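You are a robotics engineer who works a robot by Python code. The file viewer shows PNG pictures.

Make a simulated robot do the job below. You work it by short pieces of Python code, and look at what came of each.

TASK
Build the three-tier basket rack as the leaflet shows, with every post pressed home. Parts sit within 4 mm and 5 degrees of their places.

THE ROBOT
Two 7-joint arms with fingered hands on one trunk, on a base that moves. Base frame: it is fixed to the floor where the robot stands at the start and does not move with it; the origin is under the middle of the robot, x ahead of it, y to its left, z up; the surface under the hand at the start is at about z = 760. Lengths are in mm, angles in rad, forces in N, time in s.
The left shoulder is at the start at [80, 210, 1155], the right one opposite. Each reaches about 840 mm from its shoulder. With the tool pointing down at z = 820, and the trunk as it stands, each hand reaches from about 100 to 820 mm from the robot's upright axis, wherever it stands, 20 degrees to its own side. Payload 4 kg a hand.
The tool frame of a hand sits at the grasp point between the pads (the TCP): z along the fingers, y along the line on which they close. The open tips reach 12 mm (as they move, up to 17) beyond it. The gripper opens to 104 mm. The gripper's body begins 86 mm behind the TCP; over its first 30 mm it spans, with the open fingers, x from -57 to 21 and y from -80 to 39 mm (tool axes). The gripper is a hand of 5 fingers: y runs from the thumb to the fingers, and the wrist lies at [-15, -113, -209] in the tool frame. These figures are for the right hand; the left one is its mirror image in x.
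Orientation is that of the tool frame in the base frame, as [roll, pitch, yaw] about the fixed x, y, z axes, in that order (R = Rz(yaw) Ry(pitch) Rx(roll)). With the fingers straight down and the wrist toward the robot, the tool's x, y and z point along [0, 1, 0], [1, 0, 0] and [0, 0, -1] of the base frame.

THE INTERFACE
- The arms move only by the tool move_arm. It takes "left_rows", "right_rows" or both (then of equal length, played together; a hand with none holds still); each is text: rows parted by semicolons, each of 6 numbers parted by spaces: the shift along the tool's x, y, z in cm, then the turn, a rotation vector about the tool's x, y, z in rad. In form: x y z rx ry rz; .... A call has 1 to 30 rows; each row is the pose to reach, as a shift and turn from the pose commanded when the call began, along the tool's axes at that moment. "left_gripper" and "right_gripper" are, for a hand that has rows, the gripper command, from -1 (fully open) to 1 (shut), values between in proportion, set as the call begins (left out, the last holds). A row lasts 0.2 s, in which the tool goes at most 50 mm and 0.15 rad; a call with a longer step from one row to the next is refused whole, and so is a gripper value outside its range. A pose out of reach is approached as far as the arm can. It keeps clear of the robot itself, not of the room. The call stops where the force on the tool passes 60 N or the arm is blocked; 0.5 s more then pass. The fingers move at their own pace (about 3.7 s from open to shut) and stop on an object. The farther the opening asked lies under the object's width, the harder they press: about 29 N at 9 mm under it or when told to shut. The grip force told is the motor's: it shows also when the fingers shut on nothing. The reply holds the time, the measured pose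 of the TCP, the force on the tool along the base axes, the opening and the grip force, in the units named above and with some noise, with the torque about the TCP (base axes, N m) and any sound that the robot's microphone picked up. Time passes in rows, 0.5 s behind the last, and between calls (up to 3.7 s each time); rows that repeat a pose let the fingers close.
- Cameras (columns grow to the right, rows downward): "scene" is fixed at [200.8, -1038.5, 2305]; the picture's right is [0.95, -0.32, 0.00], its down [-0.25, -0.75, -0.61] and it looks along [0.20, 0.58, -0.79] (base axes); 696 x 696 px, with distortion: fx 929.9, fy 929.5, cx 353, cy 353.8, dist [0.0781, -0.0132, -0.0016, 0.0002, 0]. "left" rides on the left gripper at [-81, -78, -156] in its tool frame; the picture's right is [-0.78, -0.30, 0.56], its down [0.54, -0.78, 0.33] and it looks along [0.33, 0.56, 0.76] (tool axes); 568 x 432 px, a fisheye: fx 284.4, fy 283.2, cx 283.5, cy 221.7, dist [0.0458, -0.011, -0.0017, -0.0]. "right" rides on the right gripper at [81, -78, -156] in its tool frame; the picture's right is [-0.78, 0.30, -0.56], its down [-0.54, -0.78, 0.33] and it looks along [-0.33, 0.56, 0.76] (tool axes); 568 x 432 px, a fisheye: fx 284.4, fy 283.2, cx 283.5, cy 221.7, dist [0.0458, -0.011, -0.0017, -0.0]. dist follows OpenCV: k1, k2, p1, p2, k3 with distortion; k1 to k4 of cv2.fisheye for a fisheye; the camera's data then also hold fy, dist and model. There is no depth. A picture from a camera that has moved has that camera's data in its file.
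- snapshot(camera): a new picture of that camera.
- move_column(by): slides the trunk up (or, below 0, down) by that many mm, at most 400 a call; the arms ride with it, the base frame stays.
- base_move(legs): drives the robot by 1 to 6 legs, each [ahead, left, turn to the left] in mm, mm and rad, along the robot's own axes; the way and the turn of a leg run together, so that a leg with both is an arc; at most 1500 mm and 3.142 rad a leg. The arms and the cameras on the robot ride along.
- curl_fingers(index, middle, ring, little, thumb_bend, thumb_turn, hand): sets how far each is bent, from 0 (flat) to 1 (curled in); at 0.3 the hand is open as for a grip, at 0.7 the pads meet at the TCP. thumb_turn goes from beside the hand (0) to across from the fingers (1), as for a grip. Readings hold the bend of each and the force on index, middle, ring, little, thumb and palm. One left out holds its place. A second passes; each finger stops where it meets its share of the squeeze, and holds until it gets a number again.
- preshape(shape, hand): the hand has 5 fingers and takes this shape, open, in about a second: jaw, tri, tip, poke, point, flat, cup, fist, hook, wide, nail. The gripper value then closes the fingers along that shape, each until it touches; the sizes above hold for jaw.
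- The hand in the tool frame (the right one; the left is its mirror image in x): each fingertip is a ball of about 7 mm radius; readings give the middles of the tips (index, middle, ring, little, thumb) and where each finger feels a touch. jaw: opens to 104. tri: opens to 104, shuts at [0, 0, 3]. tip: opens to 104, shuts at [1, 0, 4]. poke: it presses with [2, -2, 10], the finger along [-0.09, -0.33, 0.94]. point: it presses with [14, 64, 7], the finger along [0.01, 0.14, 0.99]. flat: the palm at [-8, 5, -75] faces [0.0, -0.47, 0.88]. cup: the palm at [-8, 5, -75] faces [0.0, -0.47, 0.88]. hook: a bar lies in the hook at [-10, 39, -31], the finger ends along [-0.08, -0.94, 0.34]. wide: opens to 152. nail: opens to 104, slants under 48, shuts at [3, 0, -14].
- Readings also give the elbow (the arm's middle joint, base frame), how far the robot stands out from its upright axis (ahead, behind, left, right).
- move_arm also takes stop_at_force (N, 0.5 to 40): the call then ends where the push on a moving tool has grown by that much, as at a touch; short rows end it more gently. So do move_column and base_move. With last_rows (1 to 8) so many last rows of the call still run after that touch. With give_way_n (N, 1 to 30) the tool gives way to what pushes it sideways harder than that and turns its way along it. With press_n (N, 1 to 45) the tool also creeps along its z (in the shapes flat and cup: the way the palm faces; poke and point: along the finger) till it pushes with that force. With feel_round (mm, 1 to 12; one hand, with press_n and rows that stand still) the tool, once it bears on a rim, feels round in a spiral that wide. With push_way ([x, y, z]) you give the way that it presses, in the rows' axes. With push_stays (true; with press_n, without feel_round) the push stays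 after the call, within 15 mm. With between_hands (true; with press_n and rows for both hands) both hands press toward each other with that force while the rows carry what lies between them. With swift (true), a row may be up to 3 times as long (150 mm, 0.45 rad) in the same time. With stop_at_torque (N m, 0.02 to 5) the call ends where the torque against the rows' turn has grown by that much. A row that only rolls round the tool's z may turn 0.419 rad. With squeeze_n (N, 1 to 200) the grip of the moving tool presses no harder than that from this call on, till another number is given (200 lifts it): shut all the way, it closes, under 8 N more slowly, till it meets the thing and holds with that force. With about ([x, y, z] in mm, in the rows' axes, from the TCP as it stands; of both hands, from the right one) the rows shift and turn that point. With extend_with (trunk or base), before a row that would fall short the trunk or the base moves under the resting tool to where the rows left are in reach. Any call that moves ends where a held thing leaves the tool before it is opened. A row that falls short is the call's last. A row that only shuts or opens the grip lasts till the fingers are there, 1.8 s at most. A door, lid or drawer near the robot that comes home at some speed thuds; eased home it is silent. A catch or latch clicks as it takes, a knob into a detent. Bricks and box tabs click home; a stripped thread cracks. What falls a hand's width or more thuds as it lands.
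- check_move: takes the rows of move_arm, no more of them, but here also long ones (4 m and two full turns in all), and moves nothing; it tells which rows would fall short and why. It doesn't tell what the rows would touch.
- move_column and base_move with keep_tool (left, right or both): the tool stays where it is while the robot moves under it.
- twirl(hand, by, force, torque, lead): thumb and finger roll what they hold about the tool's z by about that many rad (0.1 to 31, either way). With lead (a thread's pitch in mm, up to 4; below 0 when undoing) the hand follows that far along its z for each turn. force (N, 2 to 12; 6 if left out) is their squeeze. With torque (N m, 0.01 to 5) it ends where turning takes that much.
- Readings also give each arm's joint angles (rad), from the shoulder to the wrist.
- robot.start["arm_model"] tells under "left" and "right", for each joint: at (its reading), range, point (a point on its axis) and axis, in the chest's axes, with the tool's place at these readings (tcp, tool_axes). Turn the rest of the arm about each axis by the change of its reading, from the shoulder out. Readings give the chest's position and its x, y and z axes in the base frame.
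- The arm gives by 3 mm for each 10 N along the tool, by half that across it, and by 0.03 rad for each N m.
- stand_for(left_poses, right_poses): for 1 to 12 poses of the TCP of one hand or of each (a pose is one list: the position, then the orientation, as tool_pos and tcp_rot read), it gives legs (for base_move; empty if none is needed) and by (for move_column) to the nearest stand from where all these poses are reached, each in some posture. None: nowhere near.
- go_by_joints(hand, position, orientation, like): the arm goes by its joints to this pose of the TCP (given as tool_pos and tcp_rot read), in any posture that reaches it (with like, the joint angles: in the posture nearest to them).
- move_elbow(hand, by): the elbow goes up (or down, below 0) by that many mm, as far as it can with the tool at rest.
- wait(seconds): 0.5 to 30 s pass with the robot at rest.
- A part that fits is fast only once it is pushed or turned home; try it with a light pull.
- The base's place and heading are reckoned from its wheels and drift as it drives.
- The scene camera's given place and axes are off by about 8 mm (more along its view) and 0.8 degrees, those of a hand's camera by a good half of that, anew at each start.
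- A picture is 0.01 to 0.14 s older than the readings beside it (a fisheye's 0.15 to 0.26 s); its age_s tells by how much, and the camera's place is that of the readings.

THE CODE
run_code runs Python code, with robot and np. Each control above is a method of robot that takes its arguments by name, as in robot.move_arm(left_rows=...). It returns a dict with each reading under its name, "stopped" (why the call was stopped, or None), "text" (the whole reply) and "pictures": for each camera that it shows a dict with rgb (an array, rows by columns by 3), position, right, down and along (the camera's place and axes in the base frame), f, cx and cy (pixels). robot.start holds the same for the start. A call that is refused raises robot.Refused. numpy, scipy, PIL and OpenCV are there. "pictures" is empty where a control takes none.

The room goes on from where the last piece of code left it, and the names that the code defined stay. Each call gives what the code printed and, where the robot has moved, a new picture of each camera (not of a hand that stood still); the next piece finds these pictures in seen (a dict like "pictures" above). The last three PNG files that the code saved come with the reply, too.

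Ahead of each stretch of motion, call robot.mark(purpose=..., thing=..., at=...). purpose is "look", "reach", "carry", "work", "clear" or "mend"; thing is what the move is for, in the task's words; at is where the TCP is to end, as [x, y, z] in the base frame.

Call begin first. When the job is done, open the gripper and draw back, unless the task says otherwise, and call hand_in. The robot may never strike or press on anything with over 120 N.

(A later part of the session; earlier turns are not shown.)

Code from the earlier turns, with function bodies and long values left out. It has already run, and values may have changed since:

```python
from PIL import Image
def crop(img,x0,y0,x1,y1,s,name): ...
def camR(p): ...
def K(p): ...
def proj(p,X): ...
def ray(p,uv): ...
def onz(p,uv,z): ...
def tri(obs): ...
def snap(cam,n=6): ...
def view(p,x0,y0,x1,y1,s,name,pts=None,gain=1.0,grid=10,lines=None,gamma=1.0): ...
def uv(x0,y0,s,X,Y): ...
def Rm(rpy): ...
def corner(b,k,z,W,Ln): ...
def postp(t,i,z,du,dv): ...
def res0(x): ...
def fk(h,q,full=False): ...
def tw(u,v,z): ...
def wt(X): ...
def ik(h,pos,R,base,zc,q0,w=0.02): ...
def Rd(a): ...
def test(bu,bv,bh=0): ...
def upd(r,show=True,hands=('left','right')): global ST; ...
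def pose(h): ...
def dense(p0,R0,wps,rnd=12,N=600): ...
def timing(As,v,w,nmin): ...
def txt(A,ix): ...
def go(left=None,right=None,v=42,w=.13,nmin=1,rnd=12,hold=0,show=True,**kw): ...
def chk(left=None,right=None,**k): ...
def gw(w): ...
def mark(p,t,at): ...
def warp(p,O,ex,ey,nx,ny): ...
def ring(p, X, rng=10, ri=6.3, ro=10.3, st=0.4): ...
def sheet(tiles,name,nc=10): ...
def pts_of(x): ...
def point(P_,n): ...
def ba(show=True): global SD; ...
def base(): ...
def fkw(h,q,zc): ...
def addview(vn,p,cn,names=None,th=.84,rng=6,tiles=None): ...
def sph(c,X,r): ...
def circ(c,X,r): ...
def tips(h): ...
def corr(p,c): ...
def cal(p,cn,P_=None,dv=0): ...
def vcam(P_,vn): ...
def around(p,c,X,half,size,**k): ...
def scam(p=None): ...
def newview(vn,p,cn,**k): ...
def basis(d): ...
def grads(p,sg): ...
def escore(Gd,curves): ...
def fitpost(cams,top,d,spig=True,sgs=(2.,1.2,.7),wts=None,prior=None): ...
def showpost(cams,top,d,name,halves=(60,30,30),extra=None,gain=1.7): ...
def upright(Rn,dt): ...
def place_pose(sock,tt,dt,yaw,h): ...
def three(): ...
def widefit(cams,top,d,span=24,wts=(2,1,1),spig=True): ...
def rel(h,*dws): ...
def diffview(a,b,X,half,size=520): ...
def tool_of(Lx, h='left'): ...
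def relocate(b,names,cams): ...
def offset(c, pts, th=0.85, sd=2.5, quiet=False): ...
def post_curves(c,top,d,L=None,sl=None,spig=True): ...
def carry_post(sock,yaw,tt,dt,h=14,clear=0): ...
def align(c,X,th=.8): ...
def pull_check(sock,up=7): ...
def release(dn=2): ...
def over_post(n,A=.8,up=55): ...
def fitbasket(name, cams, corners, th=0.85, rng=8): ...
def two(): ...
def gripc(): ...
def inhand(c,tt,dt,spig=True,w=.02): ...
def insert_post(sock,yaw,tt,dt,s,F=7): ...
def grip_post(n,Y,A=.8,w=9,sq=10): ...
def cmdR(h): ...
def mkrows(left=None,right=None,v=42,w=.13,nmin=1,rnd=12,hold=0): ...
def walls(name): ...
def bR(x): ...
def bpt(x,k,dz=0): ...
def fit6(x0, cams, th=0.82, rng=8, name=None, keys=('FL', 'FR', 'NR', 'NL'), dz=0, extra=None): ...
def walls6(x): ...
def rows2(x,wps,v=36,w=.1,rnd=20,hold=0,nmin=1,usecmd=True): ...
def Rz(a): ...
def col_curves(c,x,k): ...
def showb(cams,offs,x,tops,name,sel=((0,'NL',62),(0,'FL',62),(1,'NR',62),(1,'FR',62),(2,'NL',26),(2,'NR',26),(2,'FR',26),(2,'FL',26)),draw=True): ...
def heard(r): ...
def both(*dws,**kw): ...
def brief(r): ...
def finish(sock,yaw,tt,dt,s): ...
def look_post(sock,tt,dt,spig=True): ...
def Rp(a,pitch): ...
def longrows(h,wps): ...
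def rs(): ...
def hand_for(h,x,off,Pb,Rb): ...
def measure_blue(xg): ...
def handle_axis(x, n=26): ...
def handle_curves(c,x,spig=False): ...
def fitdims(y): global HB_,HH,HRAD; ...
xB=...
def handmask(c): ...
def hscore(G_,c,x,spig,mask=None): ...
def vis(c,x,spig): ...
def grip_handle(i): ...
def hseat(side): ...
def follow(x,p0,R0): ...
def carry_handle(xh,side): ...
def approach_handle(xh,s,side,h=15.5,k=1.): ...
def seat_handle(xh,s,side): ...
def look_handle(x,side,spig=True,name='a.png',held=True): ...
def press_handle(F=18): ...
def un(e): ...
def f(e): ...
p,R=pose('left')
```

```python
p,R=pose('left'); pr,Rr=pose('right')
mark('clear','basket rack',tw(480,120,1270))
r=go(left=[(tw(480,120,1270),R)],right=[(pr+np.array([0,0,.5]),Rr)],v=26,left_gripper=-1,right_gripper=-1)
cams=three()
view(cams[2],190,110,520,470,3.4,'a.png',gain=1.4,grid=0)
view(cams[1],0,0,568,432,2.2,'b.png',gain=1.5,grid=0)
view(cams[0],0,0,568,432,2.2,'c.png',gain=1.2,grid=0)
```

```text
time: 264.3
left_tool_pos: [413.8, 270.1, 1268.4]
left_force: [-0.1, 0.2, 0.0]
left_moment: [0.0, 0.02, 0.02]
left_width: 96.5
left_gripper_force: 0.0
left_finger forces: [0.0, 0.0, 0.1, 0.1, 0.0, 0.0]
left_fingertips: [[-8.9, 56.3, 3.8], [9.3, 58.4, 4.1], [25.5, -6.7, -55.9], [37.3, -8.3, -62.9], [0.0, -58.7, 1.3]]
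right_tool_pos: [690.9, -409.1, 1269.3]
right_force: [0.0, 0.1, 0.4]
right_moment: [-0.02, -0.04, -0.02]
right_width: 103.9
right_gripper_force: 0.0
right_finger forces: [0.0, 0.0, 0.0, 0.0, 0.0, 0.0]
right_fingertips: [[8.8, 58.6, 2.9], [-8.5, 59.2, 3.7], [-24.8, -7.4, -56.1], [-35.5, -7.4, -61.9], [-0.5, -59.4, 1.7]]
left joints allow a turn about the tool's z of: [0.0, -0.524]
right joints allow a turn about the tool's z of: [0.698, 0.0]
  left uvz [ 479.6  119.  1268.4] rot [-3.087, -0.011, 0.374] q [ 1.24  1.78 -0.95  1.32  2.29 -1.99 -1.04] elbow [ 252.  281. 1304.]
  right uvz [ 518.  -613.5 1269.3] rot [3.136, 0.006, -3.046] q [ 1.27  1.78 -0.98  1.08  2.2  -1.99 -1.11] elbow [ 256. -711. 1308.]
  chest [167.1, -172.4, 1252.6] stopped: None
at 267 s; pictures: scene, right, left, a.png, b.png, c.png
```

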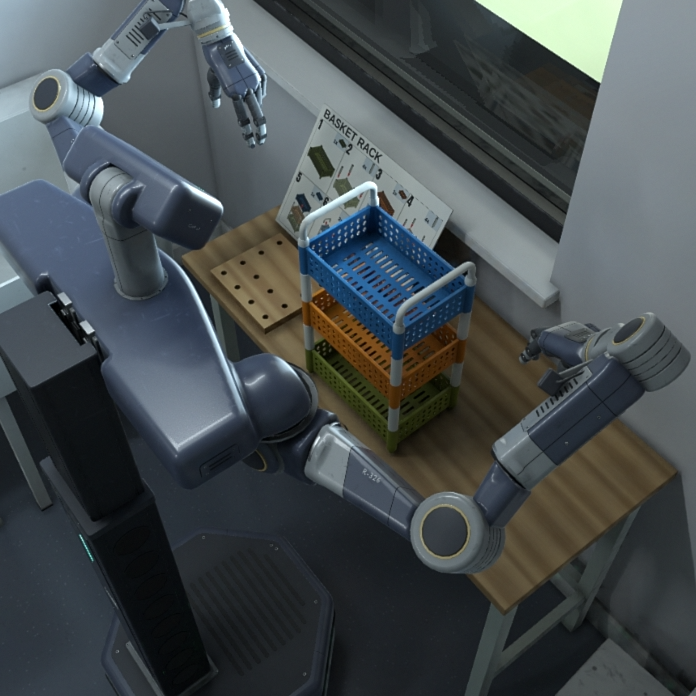

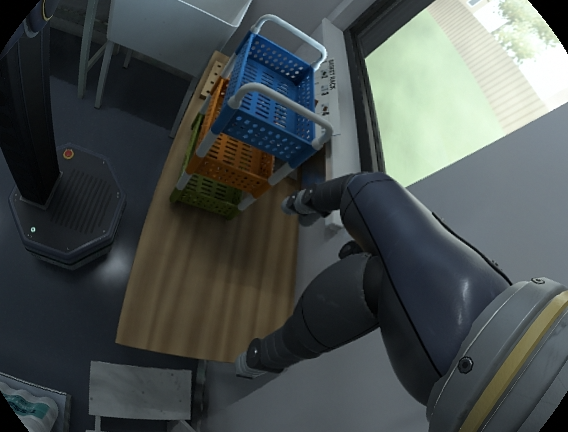

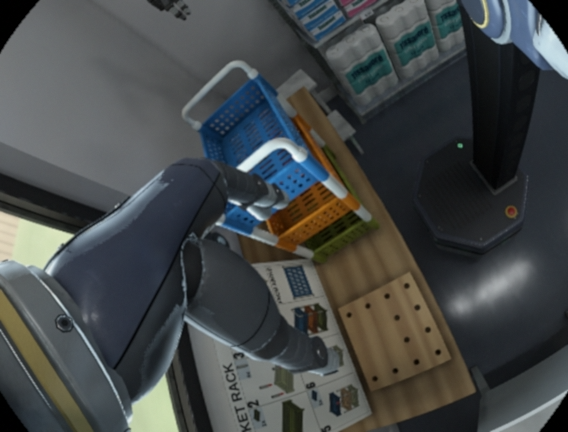

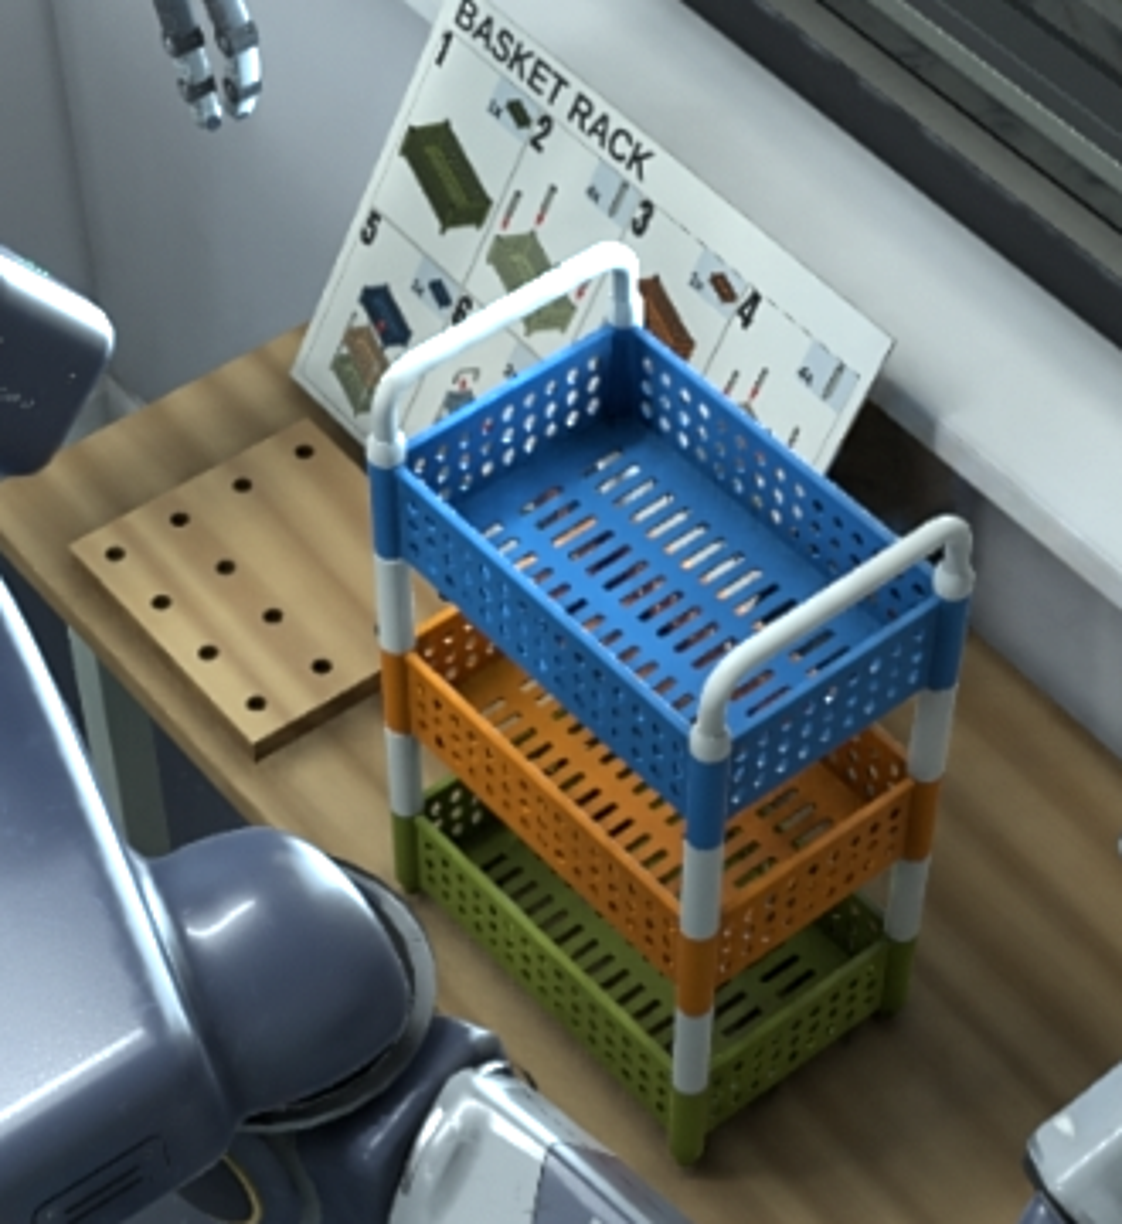

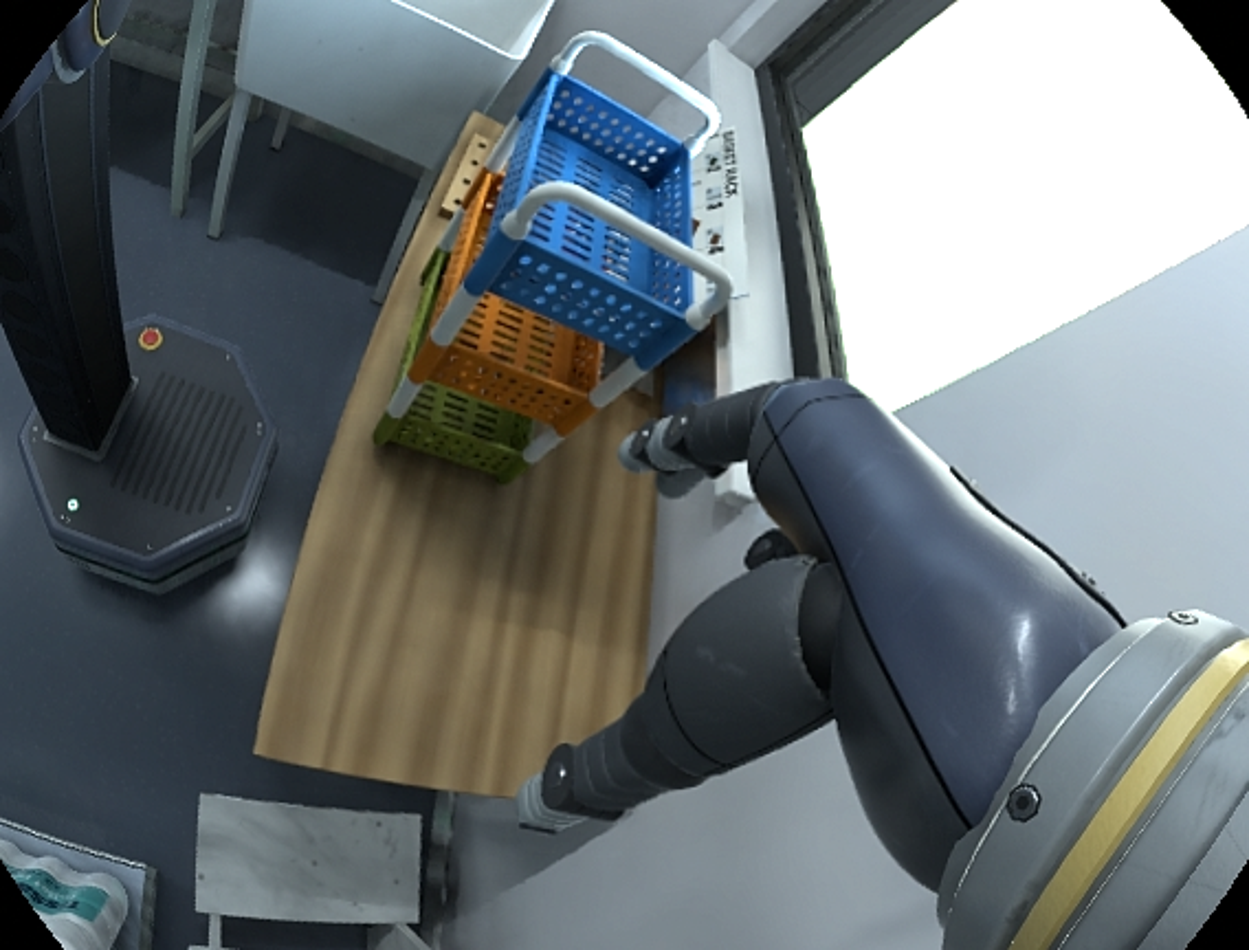

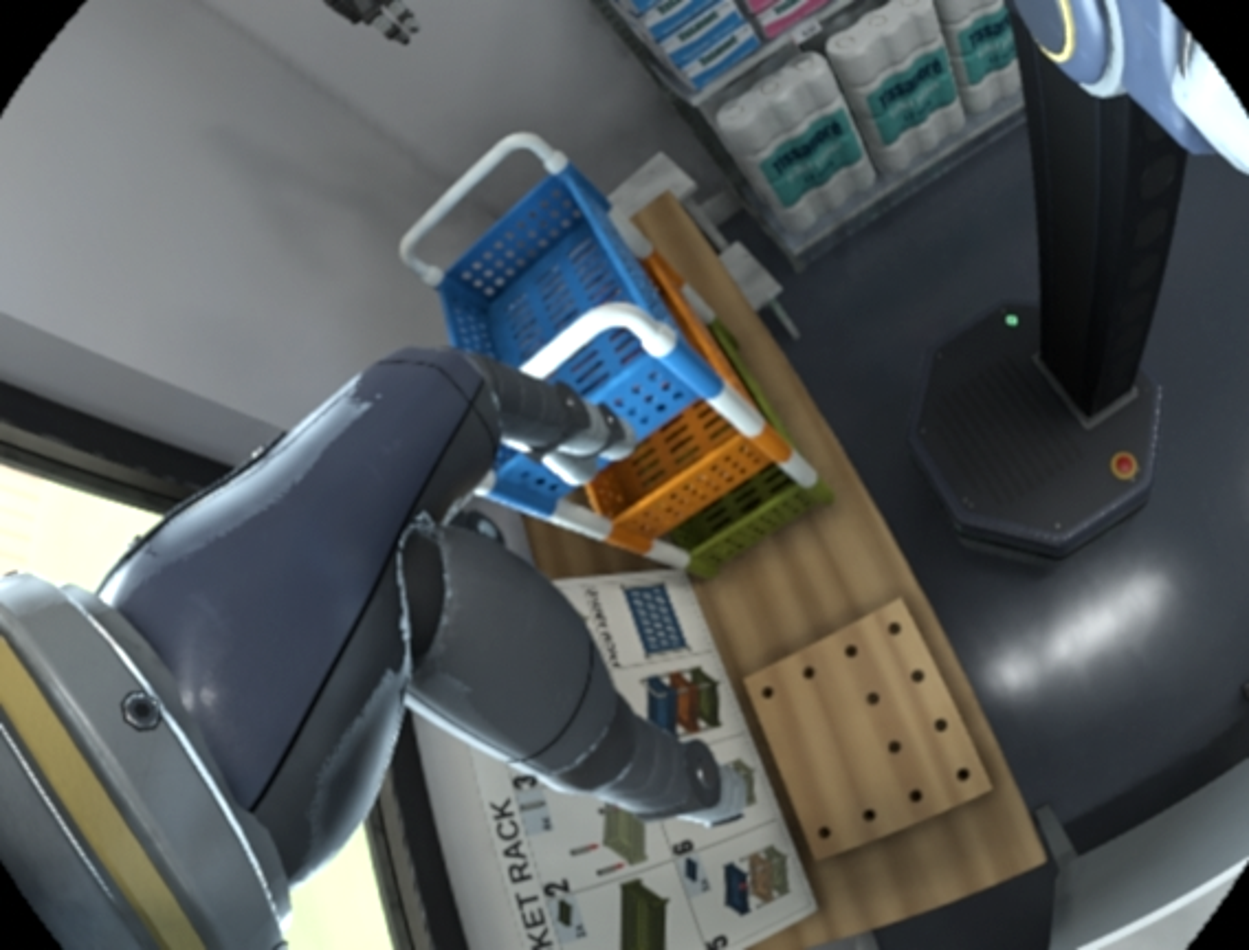

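```python
cams=three()
a0=robot.start['pictures']['scene']['rgb']; a1=cams[2]['rgb']
Image.fromarray(np.hstack([a0,a1])).resize((1810,905),Image.BICUBIC).save('a.png')
T2=[]
for k,i,h in (('NL',2,80),('NR',2,80),('FR',2,80),('FL',0,60)):
    T2.append(around(cams[i],cams[i],bpt(xB,k)+[0,0,-150],h,480,gain=1.5,grid=0))
Image.fromarray(np.hstack(T2)).save('b.png')
```

```text
at 271 s; pictures: a.png, b.png
```

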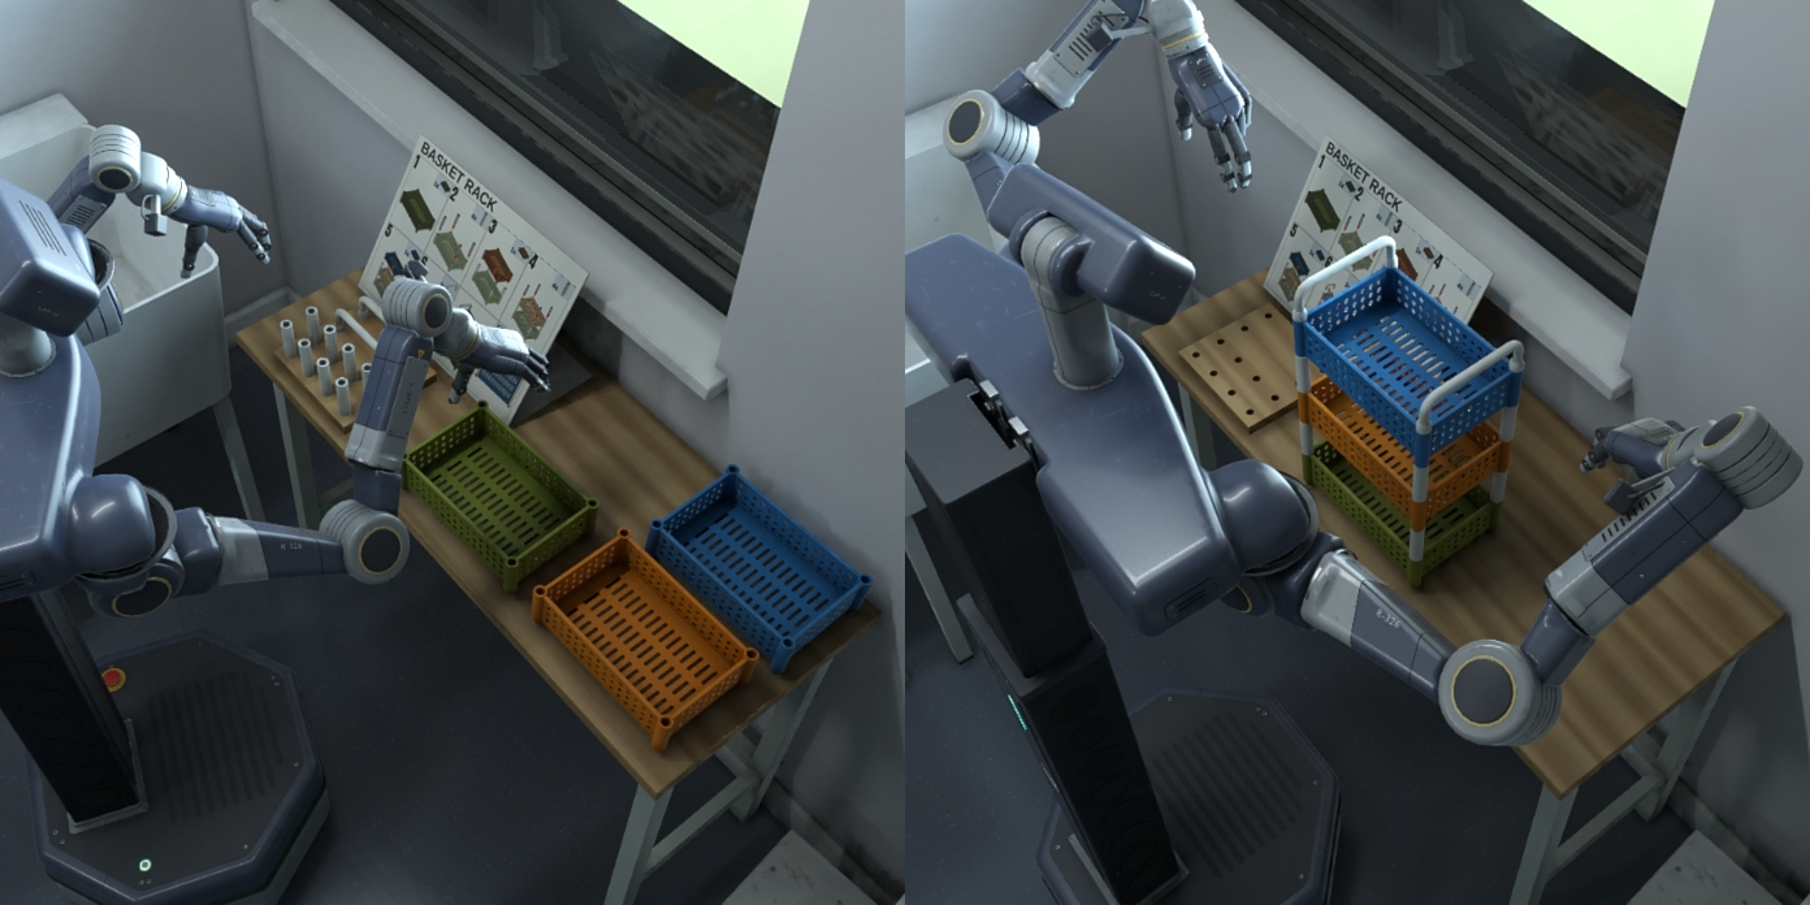

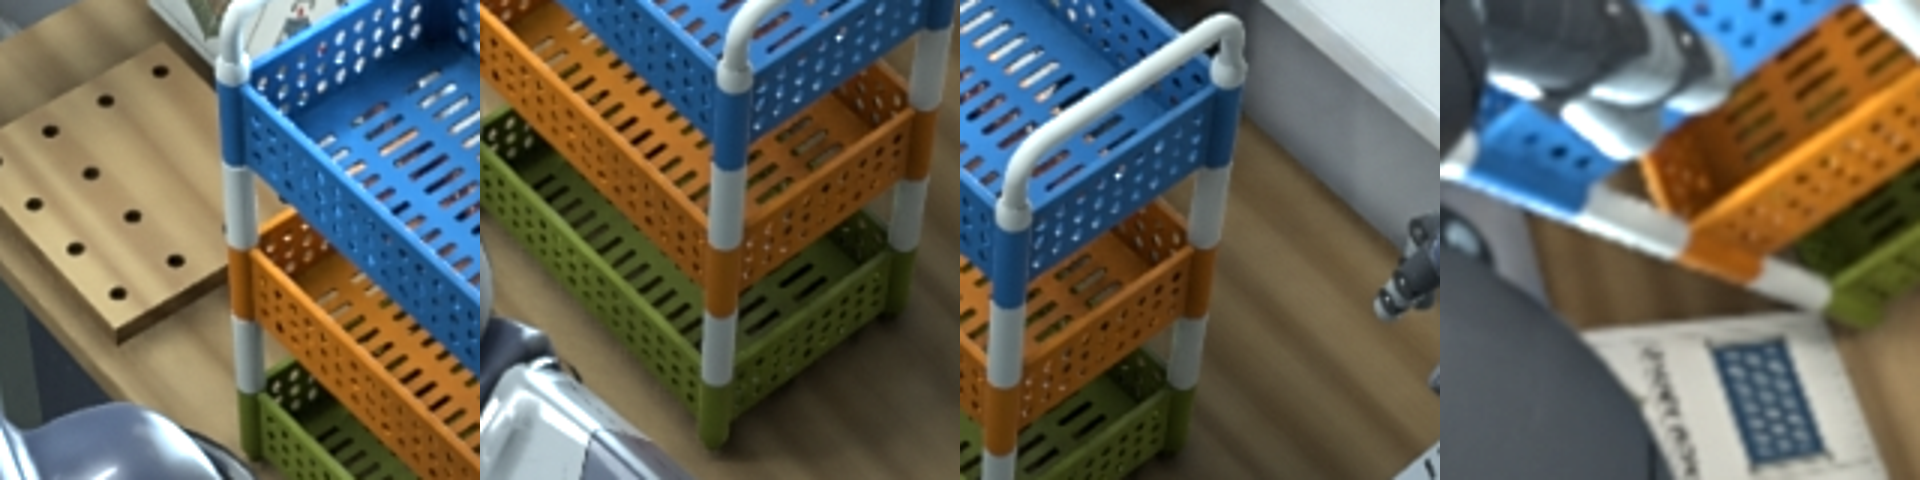

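Request:
hand_in()

```text
Handed in.
```

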